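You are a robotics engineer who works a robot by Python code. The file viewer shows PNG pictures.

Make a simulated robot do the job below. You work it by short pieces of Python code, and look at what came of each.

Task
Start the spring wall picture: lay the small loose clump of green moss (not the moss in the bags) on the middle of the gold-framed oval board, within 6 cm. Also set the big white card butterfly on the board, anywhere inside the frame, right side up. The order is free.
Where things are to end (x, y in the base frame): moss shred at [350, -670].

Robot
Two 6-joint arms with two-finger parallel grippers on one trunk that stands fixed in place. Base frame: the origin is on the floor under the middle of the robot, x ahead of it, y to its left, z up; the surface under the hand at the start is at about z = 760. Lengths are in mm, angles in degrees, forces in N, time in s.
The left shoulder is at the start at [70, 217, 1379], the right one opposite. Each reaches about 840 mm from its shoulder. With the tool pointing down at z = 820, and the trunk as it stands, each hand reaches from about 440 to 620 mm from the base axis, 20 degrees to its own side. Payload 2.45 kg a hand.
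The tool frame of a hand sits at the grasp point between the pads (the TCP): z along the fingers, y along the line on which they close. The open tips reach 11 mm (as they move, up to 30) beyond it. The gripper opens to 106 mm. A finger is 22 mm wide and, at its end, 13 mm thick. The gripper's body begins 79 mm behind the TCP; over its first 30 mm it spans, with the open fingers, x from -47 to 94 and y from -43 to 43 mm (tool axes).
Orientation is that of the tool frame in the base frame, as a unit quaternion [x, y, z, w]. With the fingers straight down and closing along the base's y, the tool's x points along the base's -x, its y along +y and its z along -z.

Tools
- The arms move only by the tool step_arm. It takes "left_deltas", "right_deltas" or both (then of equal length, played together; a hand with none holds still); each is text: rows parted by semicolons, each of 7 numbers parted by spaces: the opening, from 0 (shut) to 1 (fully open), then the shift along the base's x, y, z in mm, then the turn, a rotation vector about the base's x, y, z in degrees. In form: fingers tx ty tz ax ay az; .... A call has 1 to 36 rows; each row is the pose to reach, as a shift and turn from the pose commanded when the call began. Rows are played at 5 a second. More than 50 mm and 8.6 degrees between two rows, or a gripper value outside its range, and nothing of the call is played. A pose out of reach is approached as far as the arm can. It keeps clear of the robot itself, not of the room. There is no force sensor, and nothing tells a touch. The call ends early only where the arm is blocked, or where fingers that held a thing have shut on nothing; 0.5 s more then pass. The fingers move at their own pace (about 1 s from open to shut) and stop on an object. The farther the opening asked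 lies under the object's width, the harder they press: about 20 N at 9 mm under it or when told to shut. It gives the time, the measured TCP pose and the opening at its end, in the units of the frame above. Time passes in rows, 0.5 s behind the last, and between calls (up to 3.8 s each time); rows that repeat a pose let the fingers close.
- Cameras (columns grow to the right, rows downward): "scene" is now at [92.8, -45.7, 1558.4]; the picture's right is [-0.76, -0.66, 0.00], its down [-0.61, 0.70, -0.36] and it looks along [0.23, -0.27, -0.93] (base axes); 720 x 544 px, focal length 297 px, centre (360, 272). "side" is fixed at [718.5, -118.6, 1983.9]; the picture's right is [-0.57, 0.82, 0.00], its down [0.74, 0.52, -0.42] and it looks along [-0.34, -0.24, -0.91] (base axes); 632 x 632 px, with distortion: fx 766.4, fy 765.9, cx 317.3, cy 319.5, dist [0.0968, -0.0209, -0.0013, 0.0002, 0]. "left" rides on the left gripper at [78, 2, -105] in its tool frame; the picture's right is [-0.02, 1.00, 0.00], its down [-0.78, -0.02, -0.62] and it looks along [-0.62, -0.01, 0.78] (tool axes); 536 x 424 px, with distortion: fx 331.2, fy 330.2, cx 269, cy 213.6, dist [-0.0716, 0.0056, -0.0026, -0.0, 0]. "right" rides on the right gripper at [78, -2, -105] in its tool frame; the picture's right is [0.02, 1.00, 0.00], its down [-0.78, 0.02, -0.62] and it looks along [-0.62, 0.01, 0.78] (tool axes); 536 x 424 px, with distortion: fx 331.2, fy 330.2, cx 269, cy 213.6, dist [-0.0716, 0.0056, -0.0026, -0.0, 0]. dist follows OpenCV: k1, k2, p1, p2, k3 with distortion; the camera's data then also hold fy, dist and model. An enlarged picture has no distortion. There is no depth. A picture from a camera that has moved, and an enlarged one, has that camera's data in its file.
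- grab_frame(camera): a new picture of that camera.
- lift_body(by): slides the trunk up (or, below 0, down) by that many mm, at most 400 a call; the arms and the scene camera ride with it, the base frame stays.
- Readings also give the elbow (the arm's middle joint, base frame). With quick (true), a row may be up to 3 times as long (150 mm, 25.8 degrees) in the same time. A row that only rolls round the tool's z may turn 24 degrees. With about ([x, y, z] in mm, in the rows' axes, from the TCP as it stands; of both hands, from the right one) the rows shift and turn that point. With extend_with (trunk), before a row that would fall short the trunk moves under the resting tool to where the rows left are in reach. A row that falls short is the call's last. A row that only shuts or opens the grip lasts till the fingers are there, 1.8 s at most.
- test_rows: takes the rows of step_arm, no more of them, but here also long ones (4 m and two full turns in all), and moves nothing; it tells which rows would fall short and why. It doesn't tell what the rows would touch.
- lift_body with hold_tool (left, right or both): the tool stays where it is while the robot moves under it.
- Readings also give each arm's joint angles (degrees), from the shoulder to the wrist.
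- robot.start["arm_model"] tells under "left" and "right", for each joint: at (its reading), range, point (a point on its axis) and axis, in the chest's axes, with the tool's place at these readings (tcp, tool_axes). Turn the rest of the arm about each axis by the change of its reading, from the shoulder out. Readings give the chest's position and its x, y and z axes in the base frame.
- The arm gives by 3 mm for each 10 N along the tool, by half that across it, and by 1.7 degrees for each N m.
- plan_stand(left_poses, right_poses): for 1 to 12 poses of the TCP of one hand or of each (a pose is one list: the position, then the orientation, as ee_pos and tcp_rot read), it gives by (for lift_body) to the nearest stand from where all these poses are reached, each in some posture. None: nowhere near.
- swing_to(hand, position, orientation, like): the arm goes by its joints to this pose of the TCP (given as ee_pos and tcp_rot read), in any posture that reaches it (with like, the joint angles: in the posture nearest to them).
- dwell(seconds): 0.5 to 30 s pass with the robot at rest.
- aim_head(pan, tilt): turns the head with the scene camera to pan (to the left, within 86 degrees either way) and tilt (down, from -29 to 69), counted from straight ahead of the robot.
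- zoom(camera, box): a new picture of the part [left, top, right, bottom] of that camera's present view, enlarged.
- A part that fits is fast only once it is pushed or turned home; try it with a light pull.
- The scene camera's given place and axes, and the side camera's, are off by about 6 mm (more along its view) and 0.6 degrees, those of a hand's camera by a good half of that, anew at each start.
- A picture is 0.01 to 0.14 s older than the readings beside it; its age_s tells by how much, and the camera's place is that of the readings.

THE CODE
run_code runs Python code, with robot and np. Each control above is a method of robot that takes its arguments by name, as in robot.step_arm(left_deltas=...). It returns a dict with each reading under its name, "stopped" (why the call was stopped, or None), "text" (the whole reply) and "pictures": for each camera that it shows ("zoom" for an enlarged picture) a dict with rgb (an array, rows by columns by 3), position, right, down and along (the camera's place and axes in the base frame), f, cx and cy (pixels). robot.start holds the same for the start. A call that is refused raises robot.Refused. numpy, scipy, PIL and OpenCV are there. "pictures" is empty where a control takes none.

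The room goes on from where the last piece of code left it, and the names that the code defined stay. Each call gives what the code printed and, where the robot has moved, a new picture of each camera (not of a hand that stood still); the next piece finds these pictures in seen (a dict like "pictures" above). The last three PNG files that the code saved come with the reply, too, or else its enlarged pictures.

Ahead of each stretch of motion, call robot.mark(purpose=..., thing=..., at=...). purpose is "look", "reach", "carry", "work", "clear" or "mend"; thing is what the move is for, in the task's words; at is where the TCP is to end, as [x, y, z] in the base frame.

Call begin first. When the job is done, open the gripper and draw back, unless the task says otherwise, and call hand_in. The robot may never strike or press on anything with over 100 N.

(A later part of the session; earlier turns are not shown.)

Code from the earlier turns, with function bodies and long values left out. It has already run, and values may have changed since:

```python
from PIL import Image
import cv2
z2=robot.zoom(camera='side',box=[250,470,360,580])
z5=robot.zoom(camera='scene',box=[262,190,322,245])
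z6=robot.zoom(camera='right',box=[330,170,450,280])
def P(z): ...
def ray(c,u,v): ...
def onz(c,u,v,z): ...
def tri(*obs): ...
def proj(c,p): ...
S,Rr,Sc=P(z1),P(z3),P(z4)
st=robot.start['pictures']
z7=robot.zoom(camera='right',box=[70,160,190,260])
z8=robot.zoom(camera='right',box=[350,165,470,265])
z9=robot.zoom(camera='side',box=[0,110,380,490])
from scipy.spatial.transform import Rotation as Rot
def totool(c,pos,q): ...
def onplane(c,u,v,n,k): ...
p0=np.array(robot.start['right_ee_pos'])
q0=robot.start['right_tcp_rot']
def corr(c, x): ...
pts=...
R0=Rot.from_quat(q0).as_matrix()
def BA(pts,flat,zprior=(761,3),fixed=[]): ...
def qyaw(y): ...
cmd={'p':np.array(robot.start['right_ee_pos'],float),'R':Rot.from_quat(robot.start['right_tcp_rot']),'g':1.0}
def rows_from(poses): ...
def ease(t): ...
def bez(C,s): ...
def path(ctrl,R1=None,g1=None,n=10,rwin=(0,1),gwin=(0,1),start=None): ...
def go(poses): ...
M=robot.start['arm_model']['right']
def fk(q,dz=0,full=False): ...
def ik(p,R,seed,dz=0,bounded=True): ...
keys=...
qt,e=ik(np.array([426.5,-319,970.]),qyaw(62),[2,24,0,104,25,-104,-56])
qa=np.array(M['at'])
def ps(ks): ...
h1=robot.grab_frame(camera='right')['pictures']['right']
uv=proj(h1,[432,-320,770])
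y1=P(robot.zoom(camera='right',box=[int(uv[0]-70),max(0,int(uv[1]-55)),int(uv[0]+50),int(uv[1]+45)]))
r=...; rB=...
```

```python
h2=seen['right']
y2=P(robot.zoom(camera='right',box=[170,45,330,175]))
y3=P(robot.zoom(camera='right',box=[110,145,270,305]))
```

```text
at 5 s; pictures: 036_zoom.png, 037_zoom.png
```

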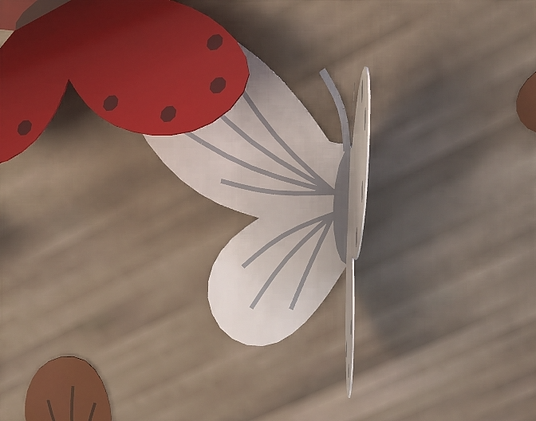

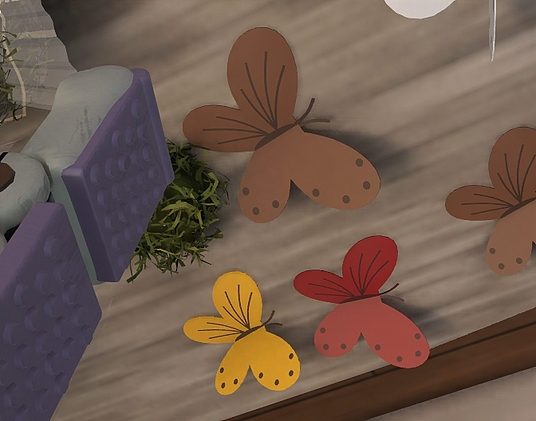

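```python
pts['fv2']=[('s',S,214,272),('c',Sc,416,216)]
del pts['fv2'];flat=['hv1','hv2','hv3','fv4']
add={'hv1':[(y1,252,332),(y2,244,267)],'hv2':[(y1,259,376),(y2,252,308)],'hv3':[(y1,298,377),(y2,292,309)],'fv4':[(y1,231,243),(y2,221,181)],'ant':[(y1,328,131),(y2,322,70)],
'rd1':[(y1,230,96),(y2,215,42)],'rd2':[(y1,233,135),(y2,218,85)],'rd3':[(y1,186,163),(y2,168,114)],'rd4':[(y1,132,155),(y2,111,103)],'rd5':[(y1,49,181),(y2,25,128)],
'bd1':[(y3,360,162)],'bd2':[(y3,246,191)],'rh':[(y2,350,398)]}
for n,l in add.items(): pts[n]=pts[n]+[('r',)+o for o in l]
pts['bd3']=[('s',P(z2),438,160),('r',y3,316,192),('c',P(z5),425,379)]
# pad corners as fixed points
def tw(p,pos=p0,R=R0): return pos+R@np.array(p,float)
fixed=[]
cal,W,zt=BA(pts,flat,(760.5,3))
print()
a=totool(corr(P(z7),cal['r']),p0,q0);b=totool(corr(P(z8),cal['r']),p0,q0)
for uv in [(328,50),(369,224),(281,387),(220,212)]: print(onplane(a,*uv,[0,1,0],-53).round(1))
for uv in [(198,53),(146,226),(233,388),(303,212)]: print(onplane(b,*uv,[0,1,0],53).round(1))
```

```text
cost 44.45387612374502 185
[[ 1.93  0.84 -4.42  1.    0.02 -0.27]
 [-3.22  0.9  -5.95 -0.35 -0.25  0.42]
 [-1.12  2.74  6.05 -0.22 -0.03 -0.05]] z 756.7 2.5
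pink [ 323.3 -199.6  755.9] [0.7 0.8 2.8] [0.6, 0.8, 1.1]
tan [ 371.8 -224.2  757.9] [0.7 0.7 2.7] [0.6, 0.7, 0.2]
br1 [ 455.6 -210.3  756.3] [1.  0.9 2.7] [1.3, 1.1, 1.3]
br2 [ 353.2 -304.   759.6] [0.6 0.6 2.8] [3.0, 0.6, 2.4]
hv1 [ 452.3 -310.6  756.5] [0.7 0.6 2.5] [0.4, 1.2, 3.0, 0.3, 0.9]
hv2 [ 455.8 -300.7  756.9] [0.8 0.6 2.5] [0.1, 0.4, 1.1, 0.8, 0.2]
hv3 [ 447.3 -296.   756.7] [0.7 0.6 2.5] [0.4, 0.5, 0.6, 0.2]
fv4 [ 447.  -330.7  756.7] [0.7 0.6 2.5] [0.8, 0.9, 0.7, 0.3, 0.5]
ant [ 416.  -341.2  755. ] [0.6 0.5 2.6] [1.3, 1.3, 2.3, 0.2, 0.7]
rh [ 439.9 -280.4  780.7] [0.9 0.8 2.7] [3.2, 1.8, 3.5, 3.2]
rf [ 403.9 -346.3  795.9] [0.9 0.8 2.9] [2.7, 4.8, 5.5]
notch [ 424.5 -309.1  776.7] [0.7 0.7 2.6] [1.2, 1.0]
rd1 [ 429.7 -359.4  777.4] [0.6 0.5 2.6] [0.7, 1.0, 0.8, 0.4]
rd2 [ 431.7 -353.6  784.7] [0.6 0.5 2.5] [0.7, 1.0, 0.9, 0.4]
rd3 [ 442.7 -353.1  785.1] [0.7 0.6 2.5] [1.3, 2.8, 1.3, 1.5]
rd4 [ 453.4 -359.1  778.6] [0.8 0.6 2.5] [0.5, 1.0, 0.6, 0.4]
rd5 [ 472.5 -362.3  777.3] [0.8 0.7 2.6] [1.4, 8.7, 1.5, 2.8]
rd6 [ 482.5 -363.8  774. ] [0.9 0.8 2.5] [1.6, 1.5]
rd7 [ 482.6 -369.7  765.4] [0.9 0.8 2.6] [0.1, 0.1]
bd1 [ 498.  -259.1  768.8] [1.  0.9 2.4] [0.1, 0.1, 0.2]
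bd2 [ 543.3 -261.8  762.5] [1.2 1.  2.5] [1.0, 1.9, 1.4]
bagcorner [ 544.4 -318.6  791.8] [1.1 0.9 2.4] [1.2, 0.8, 1.9]
bd3 [ 517.5 -255.3  769.8] [1.  0.9 2.4] [0.4, 0.7, 0.8]

[  9.6 -53.   10.2]
[-12.6 -53.   10. ]
[-10.6 -53.  -17.9]
[ 10.7 -53.  -18.7]
[10.1 53.   9.2]
[-12.5  53.    9.2]
[ -9.8  53.  -18.8]
[ 11.5  53.  -19.1]
at 5 s; pictures: none, as the robot has not moved
```

```python
Sx=corr(S,cal['s']);Y2=corr(y2,cal['r']);Scx=corr(Sc,cal['c']);Rx=corr(Rr,cal['r'])
head=onz(Sx,347,262,zt);tail=onz(Sx,392,340,zt);print(head,tail,onz(Y2,349,150,zt),onz(Y2,347,263,zt))
az=np.radians(62);h=np.array([np.cos(az),np.sin(az),0]);nh=np.array([-h[1],h[0],0]);mid=(head+tail)/2
def loc(p): d=np.array(p)-mid;return np.array([d@h,d@nh,d[2]]).round(1)
print('mid',mid,loc(head),loc(tail),'tcp',loc(rB['right_ee_pos']))
for n in('rf','rh','notch','rd1','rd2','rd3','rd4'):print(n,loc(W[n]))
print('raised outline')
for uv in [(415,352),(470,305),(502,246),(470,241),(430,252),(390,277),(360,310),(344,342),(300,337),(250,347),(217,378)]:
    print(loc(onplane(Scx,*uv,nh-np.array([0,0,.05]),mid@(nh-np.array([0,0,.05])))))
print('flat outline')
for uv in [(335,262),(290,243),(240,235),(175,280),(195,315),(240,342),(310,343),(298,390),(347,445),(385,400)]: print(loc(onz(Sx,*uv,zt)))
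for uv in [(410,177),(460,205),(461,235)]: print('sc',loc(onz(Scx,*uv,zt)))
Pr=np.array([W[k] for k in('rd1','rd2','rd3','rd4','rd6','rd7')]);nr=np.linalg.svd(Pr-Pr.mean(0))[2][2];print('red normal',nr)
for uv in [(215,15),(240,40),(249,75),(235,108),(200,130),(160,135),(110,125)]: print('red',loc(onplane(Y2,*uv,nr,Pr.mean(0)@nr)))
```

```text
[ 418.91261188 -324.29911495  756.73539591] [ 430.63732413 -300.59783045  756.73539591] [ 418.116762   -323.97776117  756.73539591] [ 430.04538376 -300.56796713  756.73539591]
mid [ 424.774968   -312.4484727   756.73539591] [-13.2  -0.4   0. ] [13.2  0.4  0. ] tcp [ -5.   -3.4 130.1]
rf [-39.7   2.5  39.2]
rh [35.4  1.7 24. ]
notch [ 2.8  1.8 19.9]
rd1 [-39.1 -26.4  20.7]
rd2 [-33.1 -25.4  27.9]
rd3 [-27.5 -34.9  28.3]
rd4 [-27.8 -47.2  21.9]
raised outline
[-15.1   0.    0. ]
[-30.1   0.8  15.6]
[-39.1   2.   40.8]
[-31.3   2.4  48.7]
[-21.3   2.5  49.9]
[-10.9   2.2  44.1]
[-2.6  1.6 32.4]
[ 2.4  0.9 18.4]
[12.9  1.4 28.8]
[25.2  1.6 32.3]
[34.6  1.1 22. ]
flat outline
[-14.8  -3.5   0. ]
[-25.8 -12.4   0. ]
[-34.6 -24.2   0. ]
[-31.3 -46.9   0. ]
[-19.4 -46.5   0. ]
[ -6.3 -38.6   0. ]
[  3.2 -20.9   0. ]
[ 13.8 -30.2   0. ]
[ 34.4 -25.2   0. ]
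[27.8 -9.6  0. ]
sc [-30.7 -47.6   0. ]
sc [-39.7 -35.4   0. ]
sc [-37.  -27.1   0. ]
red normal [-0.02392127 -0.78818712  0.6149706 ]
red [-42.9 -26.6  16. ]
red [-39.9 -21.4  22.4]
red [-35.2 -19.4  28.9]
red [-30.3 -21.8  33.1]
red [-26.4 -28.5  33.8]
red [-24.6 -36.5  31.4]
red [-24.5 -47.1  25.4]
at 5 s; pictures: none, as the robot has not moved
```

```python
cmd['p']=(np.array(rB['right_ee_pos'])+[426.5,-319,885])/2;cmd['R']=qyaw(62)
G=mid-7*h+1.3*nh;G[2]=797
Rg=Rot.from_rotvec(-h*np.radians(1.2))*qyaw(62.3)
print(G,Rg.as_matrix()[:,2]@nh)
ps_=path([[G[0],G[1],860],[G[0],G[1],830],G],Rg,0.22,n=14,rwin=(0,.5),gwin=(0,.25))
print(robot.test_rows(right_deltas=rows_from(ps_))['text'])
robot.mark(purpose='reach',thing='big white card butterfly',at=G.round(1).tolist())
r=go(ps_);print(loc(r['right_ee_pos']))
y4=P(robot.zoom(camera='right',box=[170,90,380,270]))
y5=P(robot.zoom(camera='scene',box=[300,185,360,235]))
```

```text
[ 420.34083519 -318.01879282  797.        ] -0.02094241988335696
every row is in reach
stopped None t 8.3 [421.1, -318.2, 797.5] [-0.517, 0.856, -0.007, 0.002] 23.0 [-1.6, 20.9, 0.0, 98.9, 20.5, -95.8, -59.2]
[-6.8  0.5 40.8]
at 8 s; pictures: scene, right, side, 040_zoom.png, 041_zoom.png
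```

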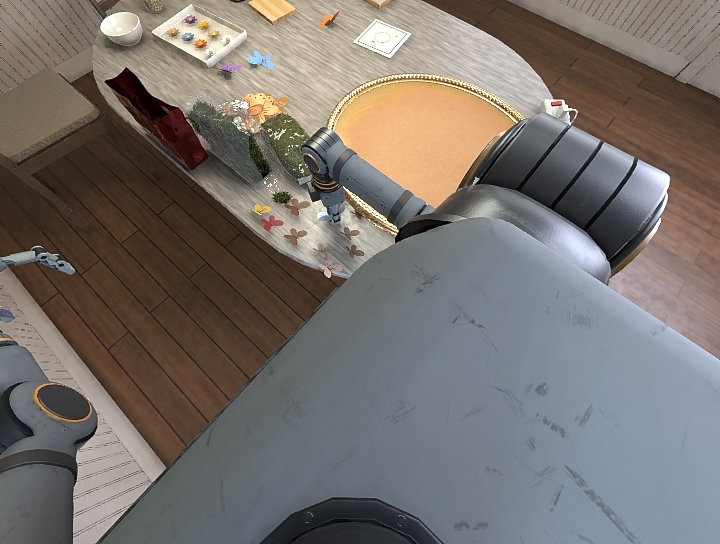

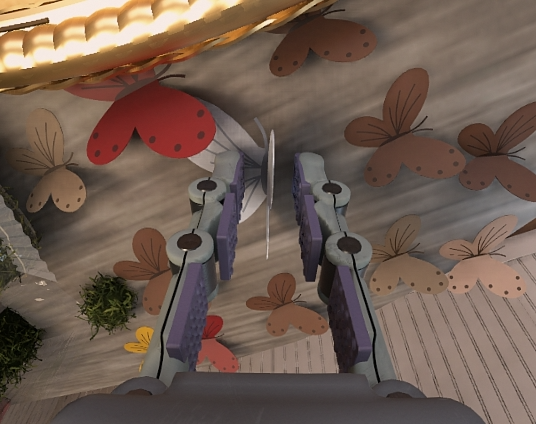

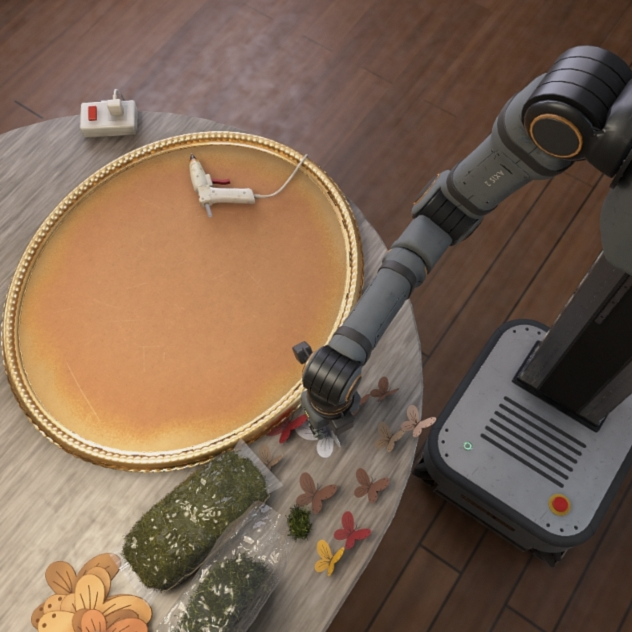

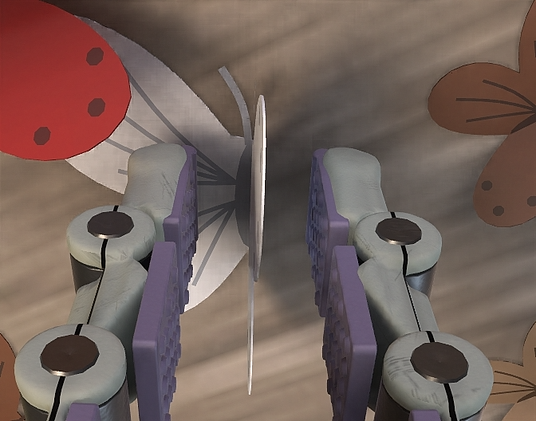

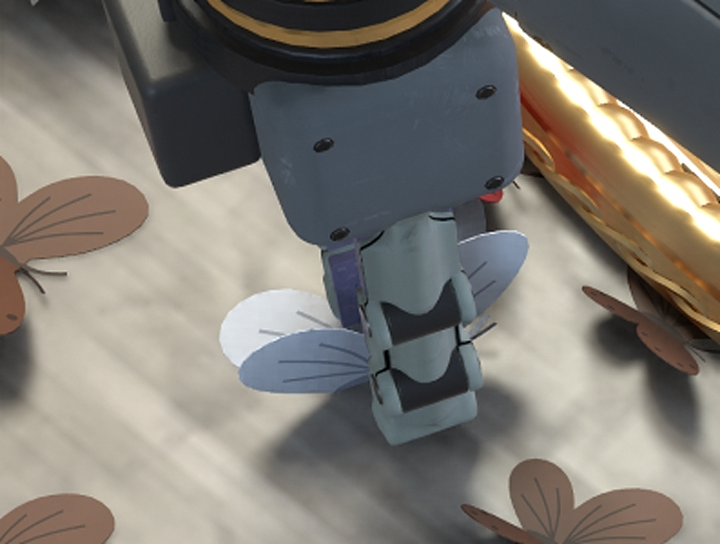

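```python
rG=r
a=totool(corr(y4,cal['r']),np.array(r['right_ee_pos']),r['right_tcp_rot'])
for uv in [(195,147),(314,151),(176,217),(337,222)]: print(onplane(a,*uv,[1,0,0],10.3).round(1))
Y4=corr(y4,cal['r'])
for n in('rd1','rd2','rd3','ant','fv4','hv3'):print(n,proj(Y4,W[n]).round(1))
y6=P(robot.zoom(camera='right',box=[0,215,180,375]))
y7=P(robot.zoom(camera='right',box=[0,0,260,170]))
y8=P(robot.zoom(camera='scene',box=[252,170,316,222]))
```

```text
[ 10.3 -10.4  26.9]
[10.3 12.8 26.4]
[ 10.3 -12.    1.2]
[10.3 15.2  0.8]
rd1 [95.9 44.9]
rd2 [97.2 95.6]
rd3 [ 44.7 125.2]
ant [222.5  56.7]
fv4 [119.2 162.4]
hv3 [194.7 277.9]
at 8 s; pictures: 043_zoom.png, 044_zoom.png, 045_zoom.png
```

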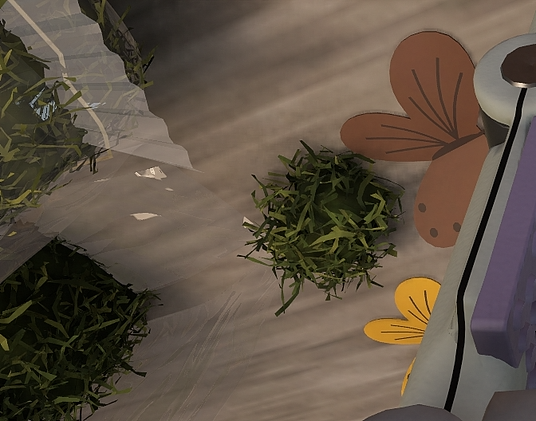

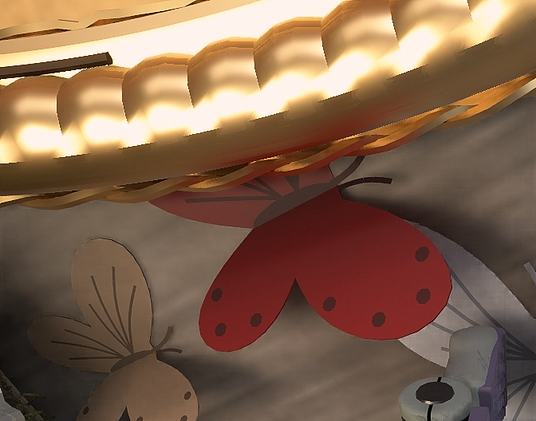

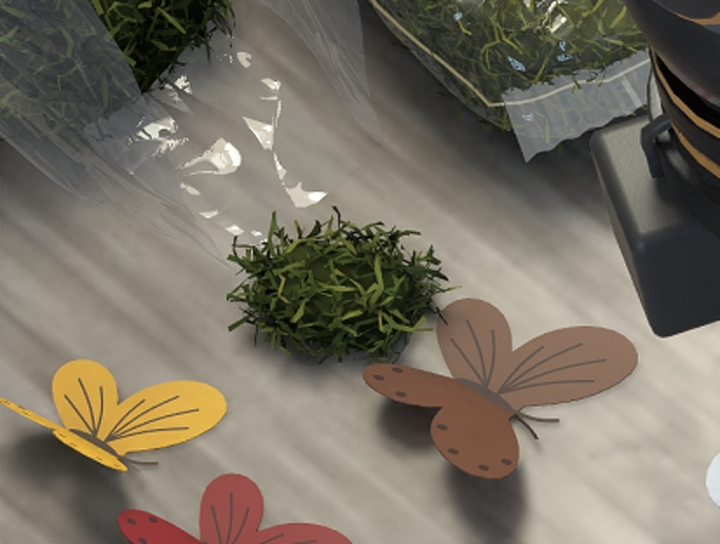

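```python
add={'rd1':[(y4,95,57),(y7,422,255)],'rd2':[(y4,96,107),(y7,423,296)],'rd3':[(y4,42,136),(y7,378,320)],'rd4':[(y7,329,304)],'ant':[(y4,222,69)],'fv4':[(y4,118,172)],'rd6':[(y7,221,330)],'rd7':[(y7,217,294)],'bd2':[(y6,422,208)],'bagcorner':[(y6,193,168)]}
for n,l in add.items(): pts[n]=pts[n]+[('r',)+o for o in l]
pts.pop('rd5')
cal,W,zt=BA(pts,flat,(758,3))
a=totool(corr(P(z7),cal['r']),p0,q0);b=totool(corr(P(z8),cal['r']),p0,q0)
for uv in [(328,50),(369,224)]: print(onplane(a,*uv,[0,1,0],-53).round(1))
for uv in [(198,53),(146,226)]: print(onplane(b,*uv,[0,1,0],53).round(1))
a=totool(corr(y4,cal['r']),np.array(rG['right_ee_pos']),rG['right_tcp_rot'])
for uv in [(195,147),(314,151)]: print(onplane(a,*uv,[1,0,0],10.3).round(1))
Z9=corr(P(z9),cal['s'])
for uv in [(33,380),(60,480),(130,545),(230,568),(330,550),(420,505),(510,420),(565,310),(572,210),(530,120),(380,58),(250,85),(120,180)]: print(onz(Z9,*uv,765).round())
qn=rG['right_joint angles']
for p in ([335,-525,870],[335,-525,800],[380,-520,870],[420,-520,870],[480,-540,870],[350,-670,850],[400,-580,875]):
    print(p,[np.round(x) for x in ik(np.array(p,float),qyaw(62),qn,-95)])
```

```text
cost 65.12051464940095 203
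[[ 2.7  -1.16 -4.03  0.74  0.04 -0.25]
 [-3.24  1.39  2.07 -0.28 -0.21  0.53]
 [-1.73  2.54 11.48 -0.14  0.06 -0.05]] z 759.4 2.0
pink [ 323.1 -201.1  758.1] [0.6 0.7 2.4] [0.3, 0.5, 0.8]
tan [ 371.1 -225.4  760.3] [0.6 0.7 2.3] [1.0, 1.2, 0.4]
br1 [ 454.2 -211.6  758.9] [0.8 0.8 2.3] [1.4, 1.2, 1.7]
br2 [ 352.6 -304.5  762.2] [0.6 0.5 2.4] [2.5, 0.8, 2.4]
hv1 [ 450.7 -311.2  759.2] [0.5 0.6 2.1] [0.3, 1.6, 2.9, 1.7, 1.9]
hv2 [ 454.2 -301.3  759.5] [0.5 0.6 2.1] [0.2, 0.8, 1.1, 2.2, 2.2]
hv3 [ 445.8 -296.7  759.4] [0.5 0.6 2.1] [0.3, 0.8, 1.8, 2.5]
fv4 [ 445.5 -331.   759.6] [0.4 0.6 2.1] [0.6, 0.4, 0.7, 1.1, 2.9, 1.9]
ant [ 414.8 -341.4  758.4] [0.4 0.5 2.1] [1.1, 0.9, 3.7, 0.7, 2.8, 3.8]
rh [ 438.5 -281.3  782.7] [0.7 0.8 2.4] [2.9, 2.6, 3.0, 2.2]
rf [ 402.7 -346.5  798.4] [0.8 0.8 2.5] [2.8, 4.7, 5.5]
notch [ 423.1 -309.6  779.2] [0.5 0.6 2.2] [1.3, 1.1]
rd1 [ 428.2 -359.3  780.7] [0.4 0.5 2.1] [1.3, 1.7, 0.9, 3.6, 1.6, 1.6]
rd2 [ 430.2 -353.7  787.5] [0.4 0.5 2.1] [1.0, 1.0, 1.5, 3.5, 0.9, 0.9]
rd3 [ 441.1 -353.3  787.9] [0.5 0.6 2.1] [1.3, 3.2, 1.4, 4.3, 0.3, 0.8]
rd4 [ 451.6 -359.2  781.4] [0.5 0.6 2.1] [0.7, 0.6, 1.8, 2.7, 1.4]
rd6 [ 480.6 -363.6  776.9] [0.6 0.7 2.1] [2.7, 1.0, 0.7]
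rd7 [ 480.7 -369.5  768.7] [0.6 0.7 2.1] [0.8, 0.8, 1.0]
bd1 [ 496.1 -260.2  770.5] [0.6 0.8 2.1] [0.3, 0.9, 0.9]
bd2 [ 540.9 -262.9  764.5] [0.7 1.  2.1] [0.7, 2.5, 2.3, 0.6]
bagcorner [ 542.5 -319.6  794. ] [0.7 0.9 2. ] [3.0, 2.3, 1.3, 5.4]
bd3 [ 515.4 -256.5  771.6] [0.7 0.9 2.1] [0.6, 1.5, 1.6]
[  9.2 -53.   13.4]
[-13.3 -53.   13.1]
[12.  53.   8.6]
[-10.3  53.    8.5]
[10.3 -9.7 29.5]
[10.3 13.8 29. ]
[ 587. -842.  765.]
[ 651. -744.  765.]
[ 662. -641.  765.]
[ 624. -546.  765.]
[ 555. -477.  765.]
[ 468. -432.  765.]
[ 344. -410.  765.]
[ 209. -433.  765.]
[ 104. -495.  765.]
[  33. -600.  765.]
[  60. -792.  765.]
[ 175. -893.  765.]
[ 355. -931.  765.]
[335, -525, 870] [array([-35.,  90.,   0.,  93.,  88., -58., -58.]), np.float64(18.0)]
[335, -525, 800] [array([-25.,  67.,   0.,  88.,  67., -65., -64.]), np.float64(0.0)]
[380, -520, 870] [array([-17.,  72.,   0.,  91.,  71., -74., -61.]), np.float64(0.0)]
[420, -520, 870] [array([  1.,  56.,   0.,  83.,  56., -87., -68.]), np.float64(0.0)]
[480, -540, 870] [array([ 22.,  44.,   0.,  64.,  40., -92., -80.]), np.float64(0.0)]
[350, -670, 850] [array([ -0.,  65.,   0.,  56.,  69., -76., -93.]), np.float64(0.0)]
[400, -580, 875] [array([ -2.,  63.,   0.,  76.,  64., -82., -75.]), np.float64(0.0)]
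at 8 s; pictures: none, as the robot has not moved
```

```python
r=go([(0.0,cmd['p'],cmd['R']),(0.0,cmd['p'],cmd['R'])]);rC=r
y9=P(robot.zoom(camera='right',box=[170,90,380,270]))
```

```text
stopped None t 9.2 [420.6, -318.3, 797.4] [-0.517, 0.856, -0.011, 0.005] 0.9 [-1.9, 20.8, 0.0, 99.2, 20.0, -95.6, -59.1]
at 9 s; pictures: scene, right, side, 047_zoom.png
```

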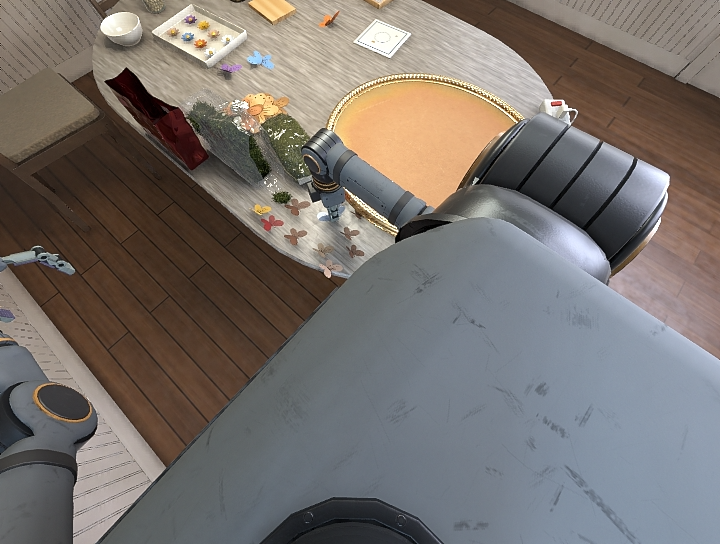

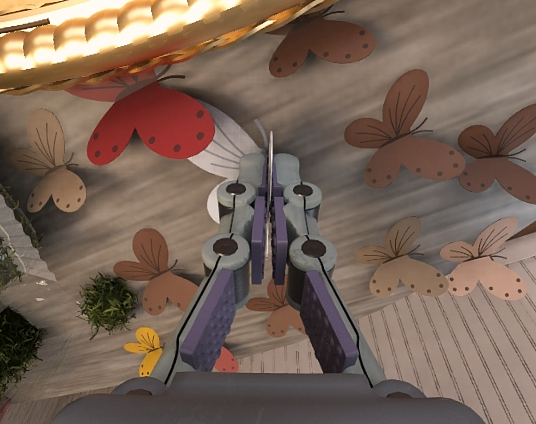

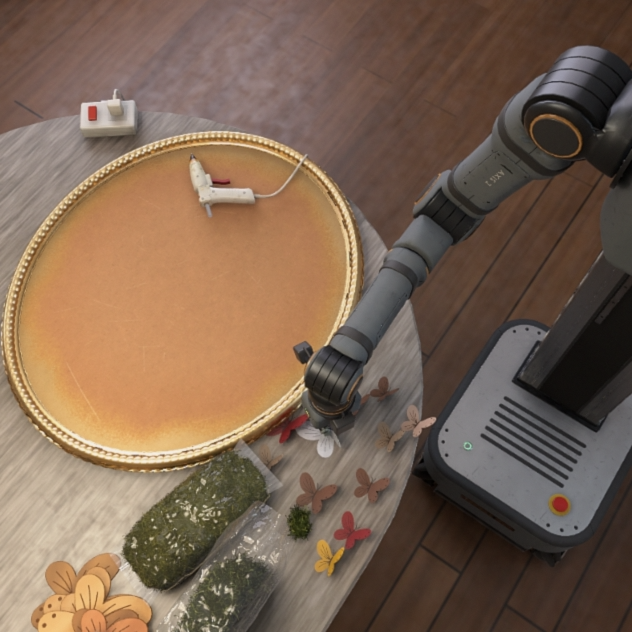

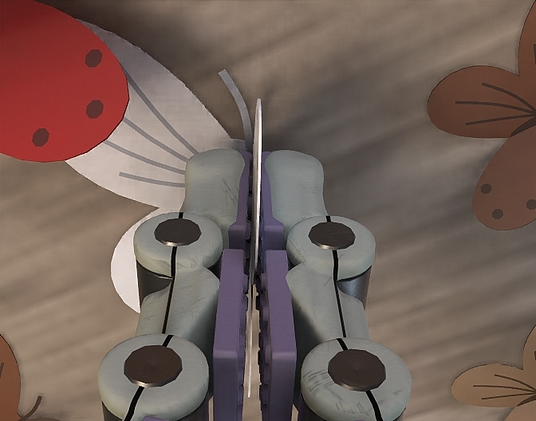

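```python
Z=np.array([0,0,1.])
wp=[G+a*h+b*nh+c*Z for a,b,c in [(1.5,.5,2),(7,2.5,5),(15,5.5,9),(23,8,17),(27,9,30),(26,8,47),(19,5,62)]]
wp+=[np.array(p,float) for p in [(426,-320,870),(431,-350,877),(440,-387,880),(450,-428,880),(461,-468,876),(471,-504,869),(480,-535,859),(486,-556,847),(489,-567,836),(490,-570,830)]]
ps_=[(0.0,p,cmd['R']) for p in wp]
t=robot.test_rows(right_deltas=rows_from(ps_))['text'];print(t)
if 'every row' in t:
    robot.mark(purpose='carry',thing='big white card butterfly',at=[490,-570,805])
    r=go(ps_);rH=r
    h3=robot.grab_frame(camera='right')['pictures']['right']
    w1=P(robot.zoom(camera='right',box=[170,90,380,270]))
    w2=P(robot.zoom(camera='side',box=[265,380,375,490]))
```

```text
every row is in reach
stopped None t 13.2 [490.3, -569.2, 829.5] [-0.518, 0.855, -0.007, 0.004] 0.9 [28.7, 40.8, 0.0, 48.1, 35.1, -83.9, -88.2]
at 13 s; pictures: scene, right, side, 052_zoom.png, 053_zoom.png
```

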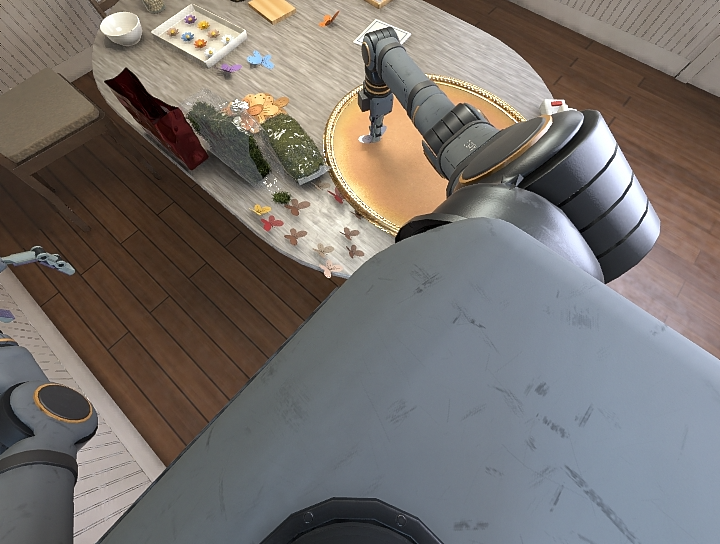

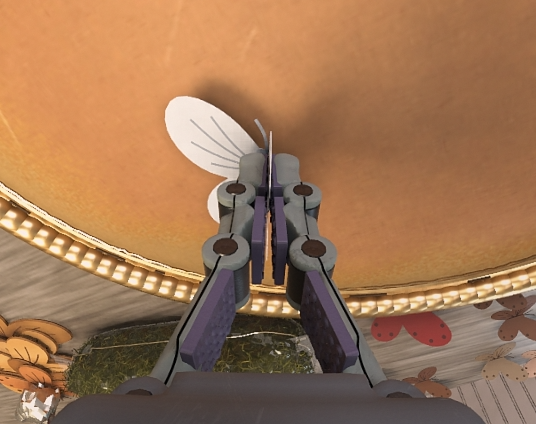

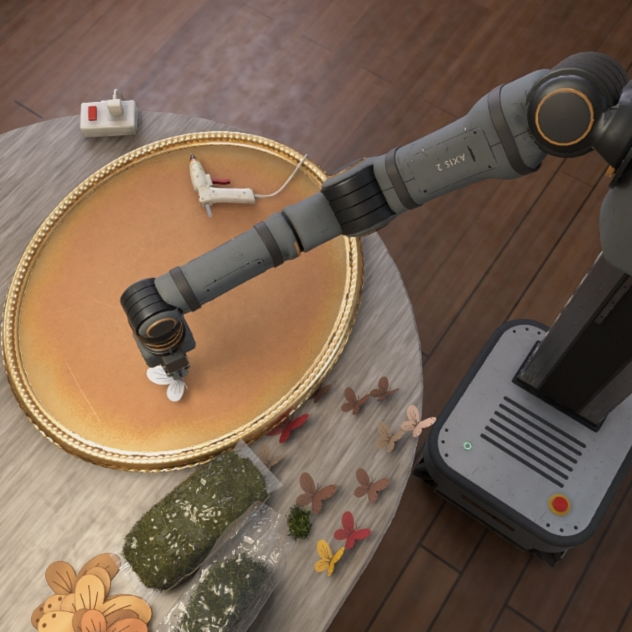

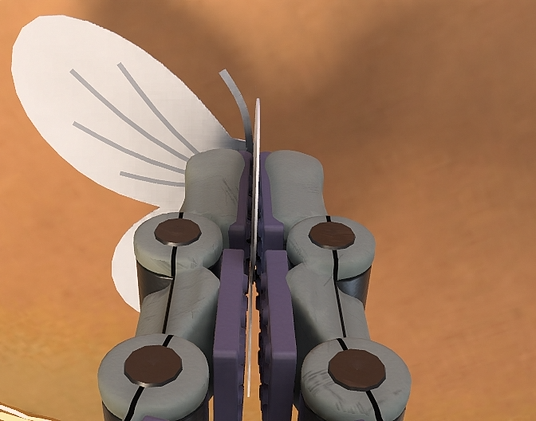

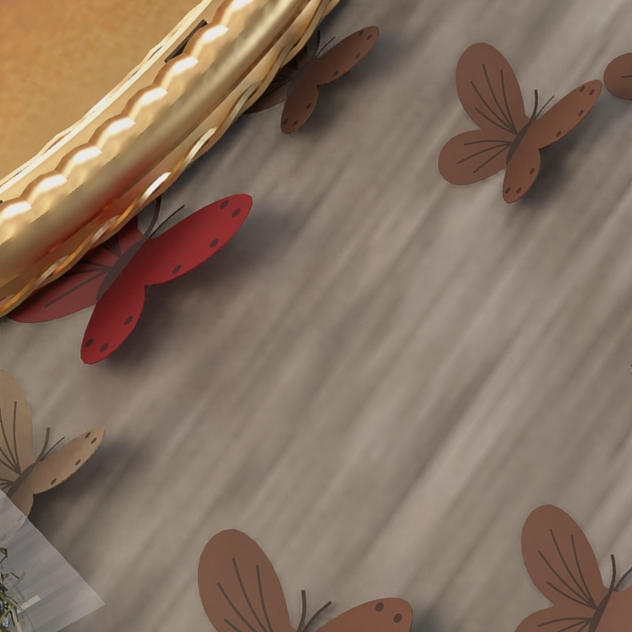

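```python
def projN(c,Pn):
    q=Pn-c['position'];d=q@c['along'];x=q@c['right']/d;y=q@c['down']/d
    if 'dist' in c:
        k1,k2,p1,p2,k3=c['dist'];r=x*x+y*y;s=1+k1*r+k2*r*r
        x,y=x*s+2*p1*x*y+p2*(r+2*x*x),y*s+p1*(r+2*y*y)+2*p2*x*y
    return (c['cx']+c['f']*x).astype(np.float32),(c['cy']+c.get('fy',c['f'])*y).astype(np.float32)
def ortho(c,z,xr,yr,s=.5):
    X,Y=np.meshgrid(np.arange(*xr,s),np.arange(yr[1],yr[0],-s));u,v=projN(c,np.dstack([X,Y,np.full_like(X,z,dtype=float)]))
    return cv2.remap(np.ascontiguousarray(c['rgb']),u,v,cv2.INTER_LINEAR)
def hp(im):
    g=im[...,2].astype(np.float32)+im[...,1];return (cv2.GaussianBlur(g,(0,0),1.5)/(cv2.GaussianBlur(g,(0,0),8)+1)-1)
w3=P(robot.zoom(camera='side',box=[50,280,200,430]))
cs=[corr(h3,cal['r']),corr(st['right'],cal['r']),corr(w3,cal['s']),corr(P(z9),cal['s'])]
ims=[hp(ortho(c,762,(320,660),(-720,-480))) for c in cs]
v=[np.clip(128+(i+.004)*4000,0,255).astype(np.uint8) for i in ims]
Image.fromarray(np.vstack([np.hstack(v[:2]),np.hstack(v[2:])])).save('o.png')
```

```text
at 13 s; pictures: o.png
```

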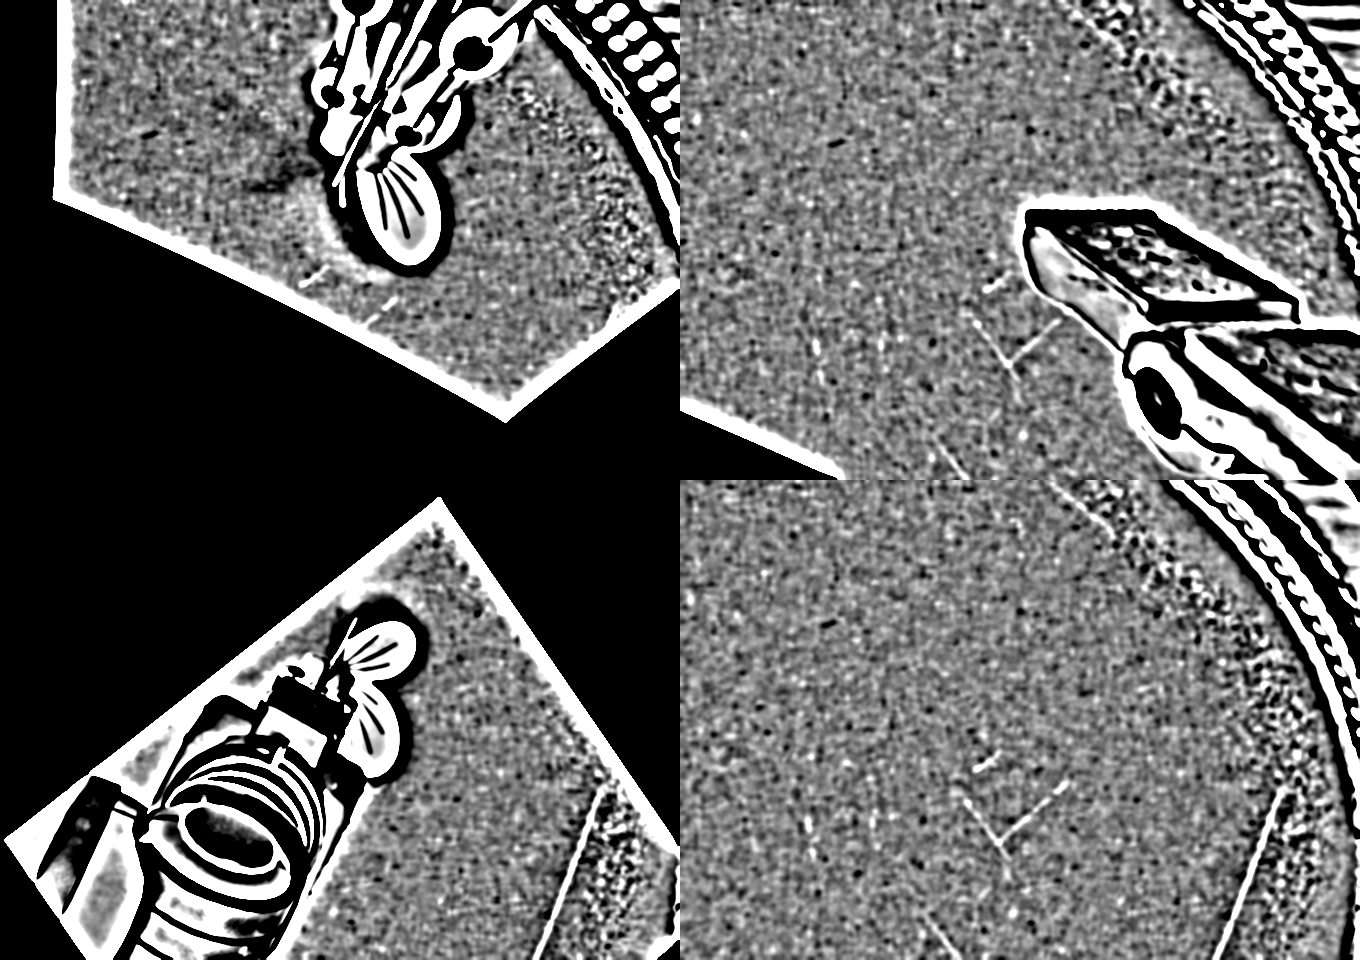

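```python
def back(ci,u,v,raw,k): 
    p=np.array([320+u*.5,-480-v*.5,762]);uv=proj(cs[ci],p);return (k,raw,uv[0],uv[1])
def match(i,j,u,v,r=22,s=18):
    T=ims[i][v-r:v+r,u-r:u+r];I=ims[j][v-r-s:v+r+s,u-r-s:u+r+s]
    m=cv2.matchTemplate(np.clip(I,-.04,.04),np.clip(T,-.04,.04),cv2.TM_CCOEFF_NORMED);_,mx,_,l=cv2.minMaxLoc(m);return u+l[0]-s,v+l[1]-s,round(mx,2)
pts2=dict(pts)
for i,(u,v) in enumerate([(150,134),(200,60),(305,268),(220,215),(395,305),(530,200),(500,320),(600,270)]):
    m1=match(0,1,u,v);m3=match(0,3,u,v);print((u,v),m1,m3)
    ob=[back(0,u,v,h3,'r')]
    if m1[2]>.45: ob.append(back(1,*m1[:2],st['right'],'r'))
    if m3[2]>.45: ob.append(back(3,*m3[:2],P(z9),'s'))
    if len(ob)>1: pts2['board%d'%i]=ob
w4=P(robot.zoom(camera='side',box=[135,350,195,410]))
w5=P(robot.zoom(camera='scene',box=[345,112,405,157]))
cal2,W2,zt2=BA(pts2,flat,(758,3))
```

```text
(150, 134) (156, 143, 0.91) (149, 143, 0.85)
(200, 60) (205, 69, 0.83) (197, 71, 0.83)
(305, 268) (308, 274, 0.93) (299, 273, 0.94)
(220, 215) (225, 222, 0.9) (216, 222, 0.85)
(395, 305) (413, 303, 0.27) (386, 309, 0.95)
(530, 200) (529, 206, 0.61) (518, 207, 0.88)
(500, 320) (503, 302, 0.25) (488, 324, 0.86)
(600, 270) (597, 274, 0.28) (585, 275, 0.89)
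cost 66.03958594060236 245
[[ 2.63 -1.24 -4.05  0.7   0.08 -0.32]
 [-2.38  0.94 -0.12 -0.31 -0.26  0.41]
 [-1.41  2.67 10.1  -0.15  0.04 -0.14]] z 759.0 2.0
pink [ 322.9 -200.9  757.6] [0.5 0.6 2.3] [0.4, 0.8, 0.9]
tan [ 371.  -225.2  759.9] [0.6 0.6 2.3] [1.1, 1.3, 0.3]
br1 [ 454.2 -211.2  758.5] [0.7 0.6 2.3] [1.2, 1.1, 1.6]
br2 [ 352.6 -304.5  761.8] [0.5 0.5 2.4] [2.5, 0.7, 2.3]
hv1 [ 450.9 -310.9  758.7] [0.4 0.4 2. ] [0.4, 1.6, 2.8, 1.7, 1.9]
hv2 [ 454.4 -301.1  759.1] [0.4 0.4 2. ] [0.2, 0.7, 1.1, 2.2, 2.2]
hv3 [ 446.  -296.5  759. ] [0.4 0.4 2. ] [0.3, 0.8, 1.8, 2.5]
fv4 [ 445.7 -330.8  759.1] [0.4 0.4 2. ] [0.5, 0.5, 0.7, 1.1, 2.9, 2.0]
ant [ 415.  -341.2  758. ] [0.3 0.4 2.1] [1.1, 0.9, 3.6, 0.9, 2.9, 3.8]
rh [ 438.6 -281.1  782.3] [0.7 0.7 2.3] [2.9, 2.5, 2.8, 2.3]
rf [ 402.9 -346.4  798. ] [0.8 0.7 2.5] [2.7, 4.8, 5.6]
notch [ 423.3 -309.4  778.8] [0.5 0.5 2.2] [1.2, 1.0]
rd1 [ 428.4 -359.1  780.2] [0.4 0.4 2.1] [1.5, 1.7, 0.9, 3.8, 1.6, 1.6]
rd2 [ 430.4 -353.5  787.1] [0.4 0.4 2. ] [1.2, 1.0, 1.5, 3.6, 0.9, 0.9]
rd3 [ 441.3 -353.1  787.5] [0.4 0.4 2. ] [1.1, 3.2, 1.3, 4.4, 0.4, 0.9]
rd4 [ 451.9 -359.   781. ] [0.4 0.4 2. ] [0.8, 0.6, 1.8, 2.9, 1.4]
rd6 [ 480.9 -363.4  776.5] [0.6 0.5 2. ] [2.8, 1.2, 0.6]
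rd7 [ 481.1 -369.3  768.3] [0.5 0.5 2. ] [0.8, 0.8, 1.0]
bd1 [ 496.3 -259.8  770.2] [0.6 0.5 2.1] [0.3, 0.9, 0.9]
bd2 [ 541.2 -262.4  764.2] [0.7 0.6 2. ] [0.7, 2.3, 2.5, 0.5]
bagcorner [ 542.8 -319.2  793.7] [0.6 0.6 2. ] [3.0, 2.3, 1.1, 5.7]
bd3 [ 515.6 -256.   771.2] [0.6 0.6 2.1] [0.7, 1.5, 1.6]
board0 [ 396.7 -549.9  767.2] [0.7 0.8 2.5] [0.0, 0.1, 0.0]
board1 [ 420.8 -513.7  767. ] [0.7 0.9 2.4] [0.1, 0.3, 0.4]
board2 [ 471.9 -614.7  766.9] [0.7 0.7 2.9] [0.2, 0.2, 0.4]
board3 [ 430.6 -589.   767.1] [0.7 0.7 2.6] [0.2, 0.4, 0.5]
board4 [ 515.4 -632.6  767.7] [1.1 0.8 3.3] [0.2, 0.5]
board5 [ 581.  -581.4  767.1] [1.2 1.  2.6] [0.3, 0.5, 0.3]
board6 [ 566.1 -639.8  767.9] [1.4 0.9 2.9] [0.2, 0.3]
board7 [ 614.4 -615.5  767.8] [1.5 1.  2.6] [0.3, 0.5]
at 13 s; pictures: 056_zoom.png, 057_zoom.png
```

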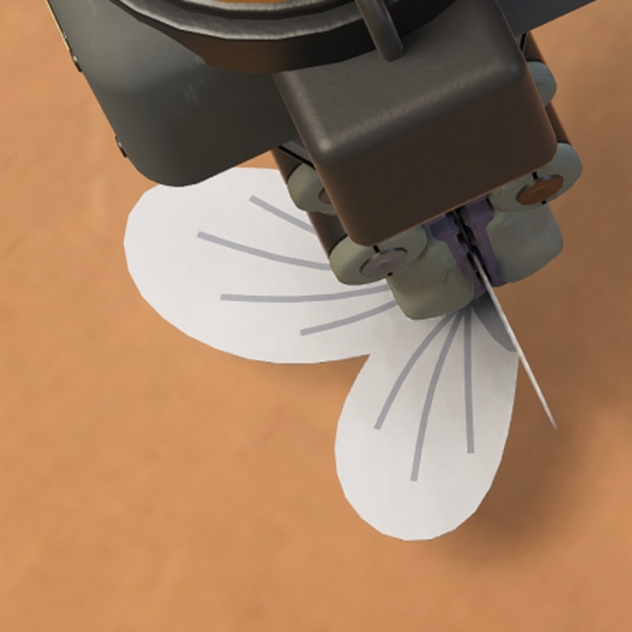

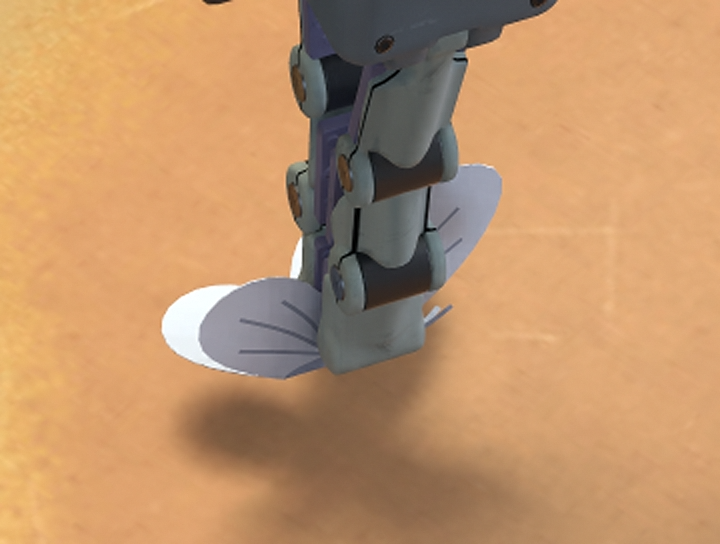

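```python
cal=cal2
robot.mark(purpose='carry',thing='big white card butterfly',at=[490,-570,806.5])
r=go(path([[490,-570,806.5]],n=5))
w6=P(robot.zoom(camera='scene',box=[345,115,405,160]))
w7=P(robot.zoom(camera='right',box=[170,90,380,270]))
w8=P(robot.zoom(camera='side',box=[265,488,335,558]))
Z2=corr(P(z2),cal['s']);Z5=corr(P(z5),cal['c']);Y6=corr(y6,cal['r']);Y8=corr(y8,cal['c']);Z6=corr(P(z6),cal['r'])
mc,e=tri((Z2,283,303),(Z5,335,258),(Y6,325,222),(Y8,338,290));print(mc,e)
for uv in [(283,205),(285,400),(213,300),(355,310)]:print(onz(Z2,*uv,mc[2]).round(1))
for uv in [(255,225),(397,222),(325,150),(325,295)]:
    o,d=ray(Y6,*uv);print('r',np.linalg.norm(np.cross(mc-o,d)).round(1))
print('brown hind flat',[onz(Z2,*uv,759).round() for uv in[(265,190),(285,213),(320,207)]],'raised',W2['bd2'])
```

```text
stopped None t 15.0 [490.7, -570.9, 805.6] [-0.518, 0.855, -0.006, 0.004] 0.9 [31.4, 38.8, 0.0, 40.9, 32.8, -79.6, -90.9]
[ 570.2 -269.2  764.7] [0.3, 0.3, 0.2, 0.4]
[ 548.6 -284.5  764.7]
[ 590.5 -254.1  764.7]
[ 580.1 -285.3  764.7]
[ 560.4 -252.2  764.7]
r 17.2
r 19.0
r 20.3
r 19.6
brown hind flat [array([ 547., -292.,  759.]), array([ 549., -284.,  759.]), array([ 542., -277.,  759.])] raised [ 541.19821282 -262.39289564  764.2450476 ]
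at 15 s; pictures: scene, right, side, 059_zoom.png, 060_zoom.png, 061_zoom.png
```

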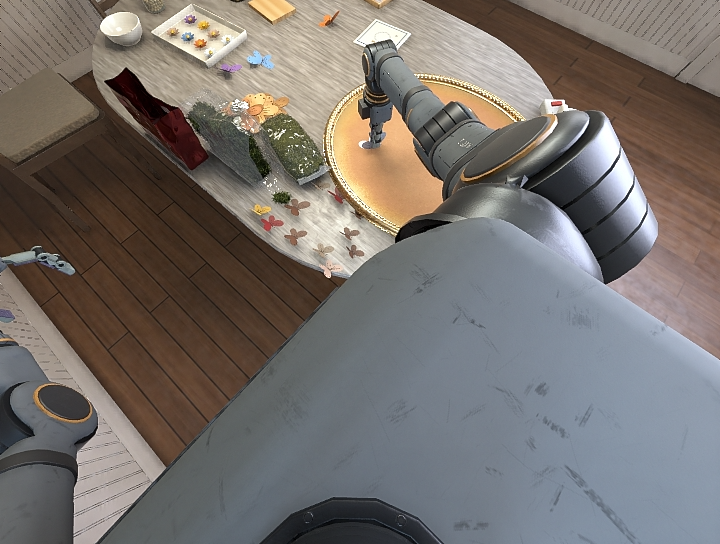

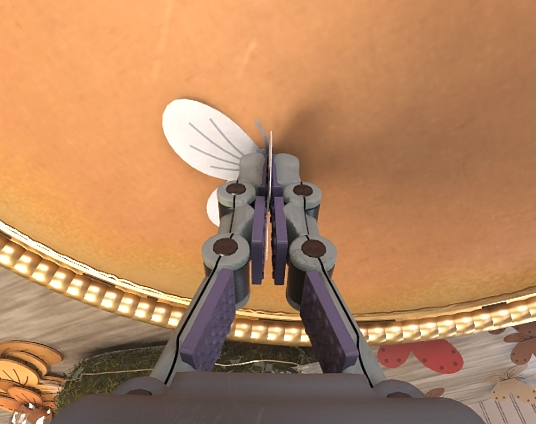

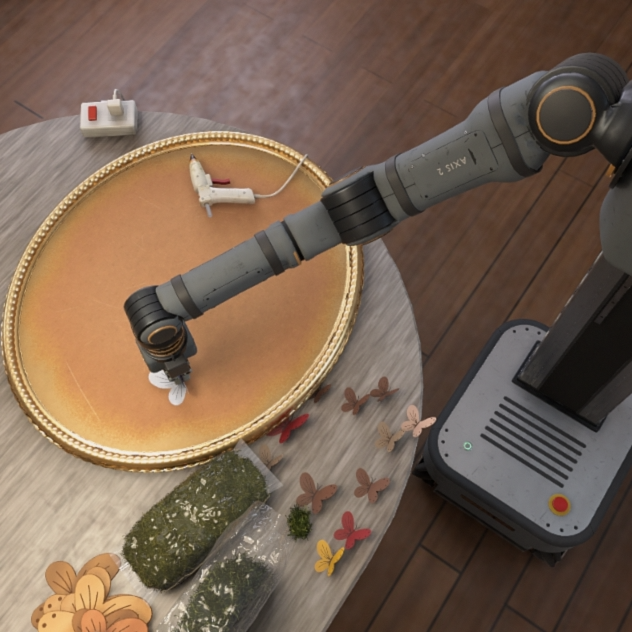

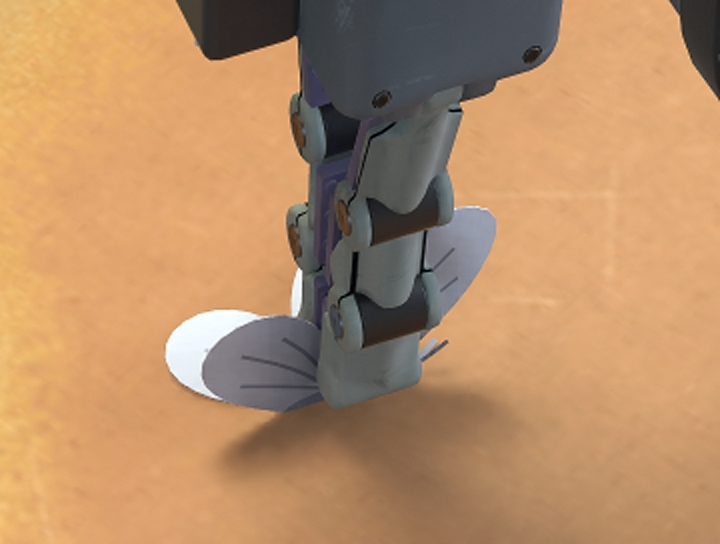

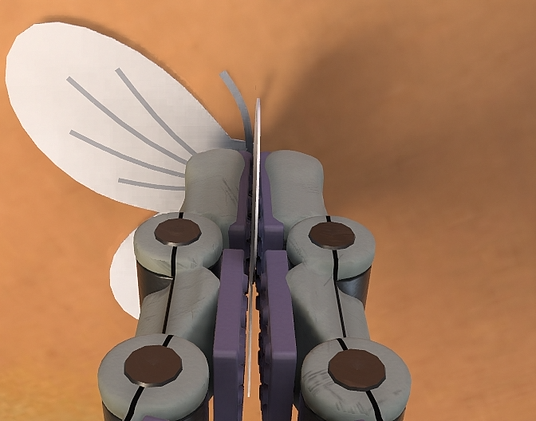

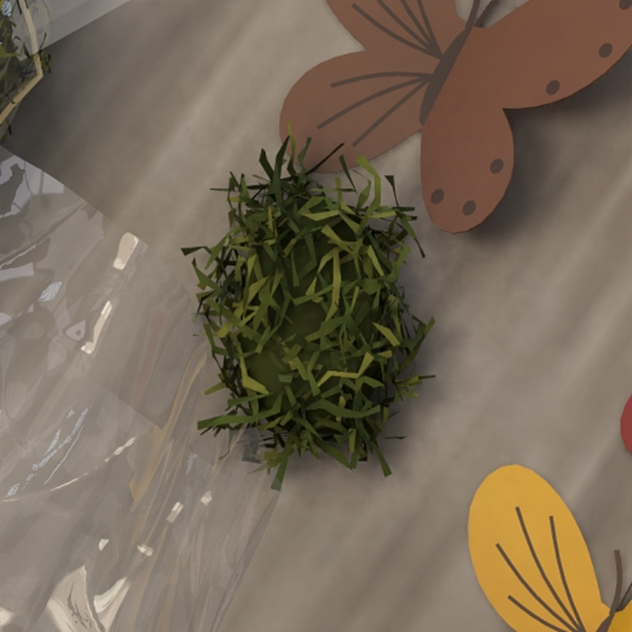

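```python
robot.mark(purpose='clear',thing='big white card butterfly',at=[492,-565,872])
p_=cmd['p'].copy();R_=cmd['R']
ps_=[(0.24,p_,R_)]+path([[490,-570,845],[492,-565,872]],n=5,start=(0.24,p_,R_))
r=go(ps_)
ps_=path([[500,-535,905],[565,-290,920],[570,-269,890],[570,-269,838]],qyaw(36),0.52,n=14,rwin=(0,.8),gwin=(.1,.6))
t=robot.test_rows(right_deltas=rows_from(ps_))['text'];print(t)
if r['stopped'] is None and 'every row' in t:
    robot.mark(purpose='reach',thing='small loose clump of green moss',at=[570,-269,790])
    r=go(ps_);rM=r
    m1=P(robot.zoom(camera='right',box=[150,50,390,240]))
    m2=P(robot.zoom(camera='side',box=[135,350,205,420]))
    m3=P(robot.zoom(camera='scene',box=[245,160,315,215]))
```

```text
stopped None t 17.3 [492.2, -565.9, 869.6] [-0.518, 0.856, -0.005, 0.004] 25.0 [27.3, 43.7, 0.0, 56.0, 37.8, -90.1, -85.0]
every row is in reach
Traceback (most recent call last):
  File "code23", line 10, in <module>
    r=go(ps_);rM=r
  File "code7", line 26, in go
    r=robot.step_arm(right_deltas=rows_from(poses))
Refused: row 6 steps farther than a row can; nothing moved
at 17 s; pictures: scene, right, side
```

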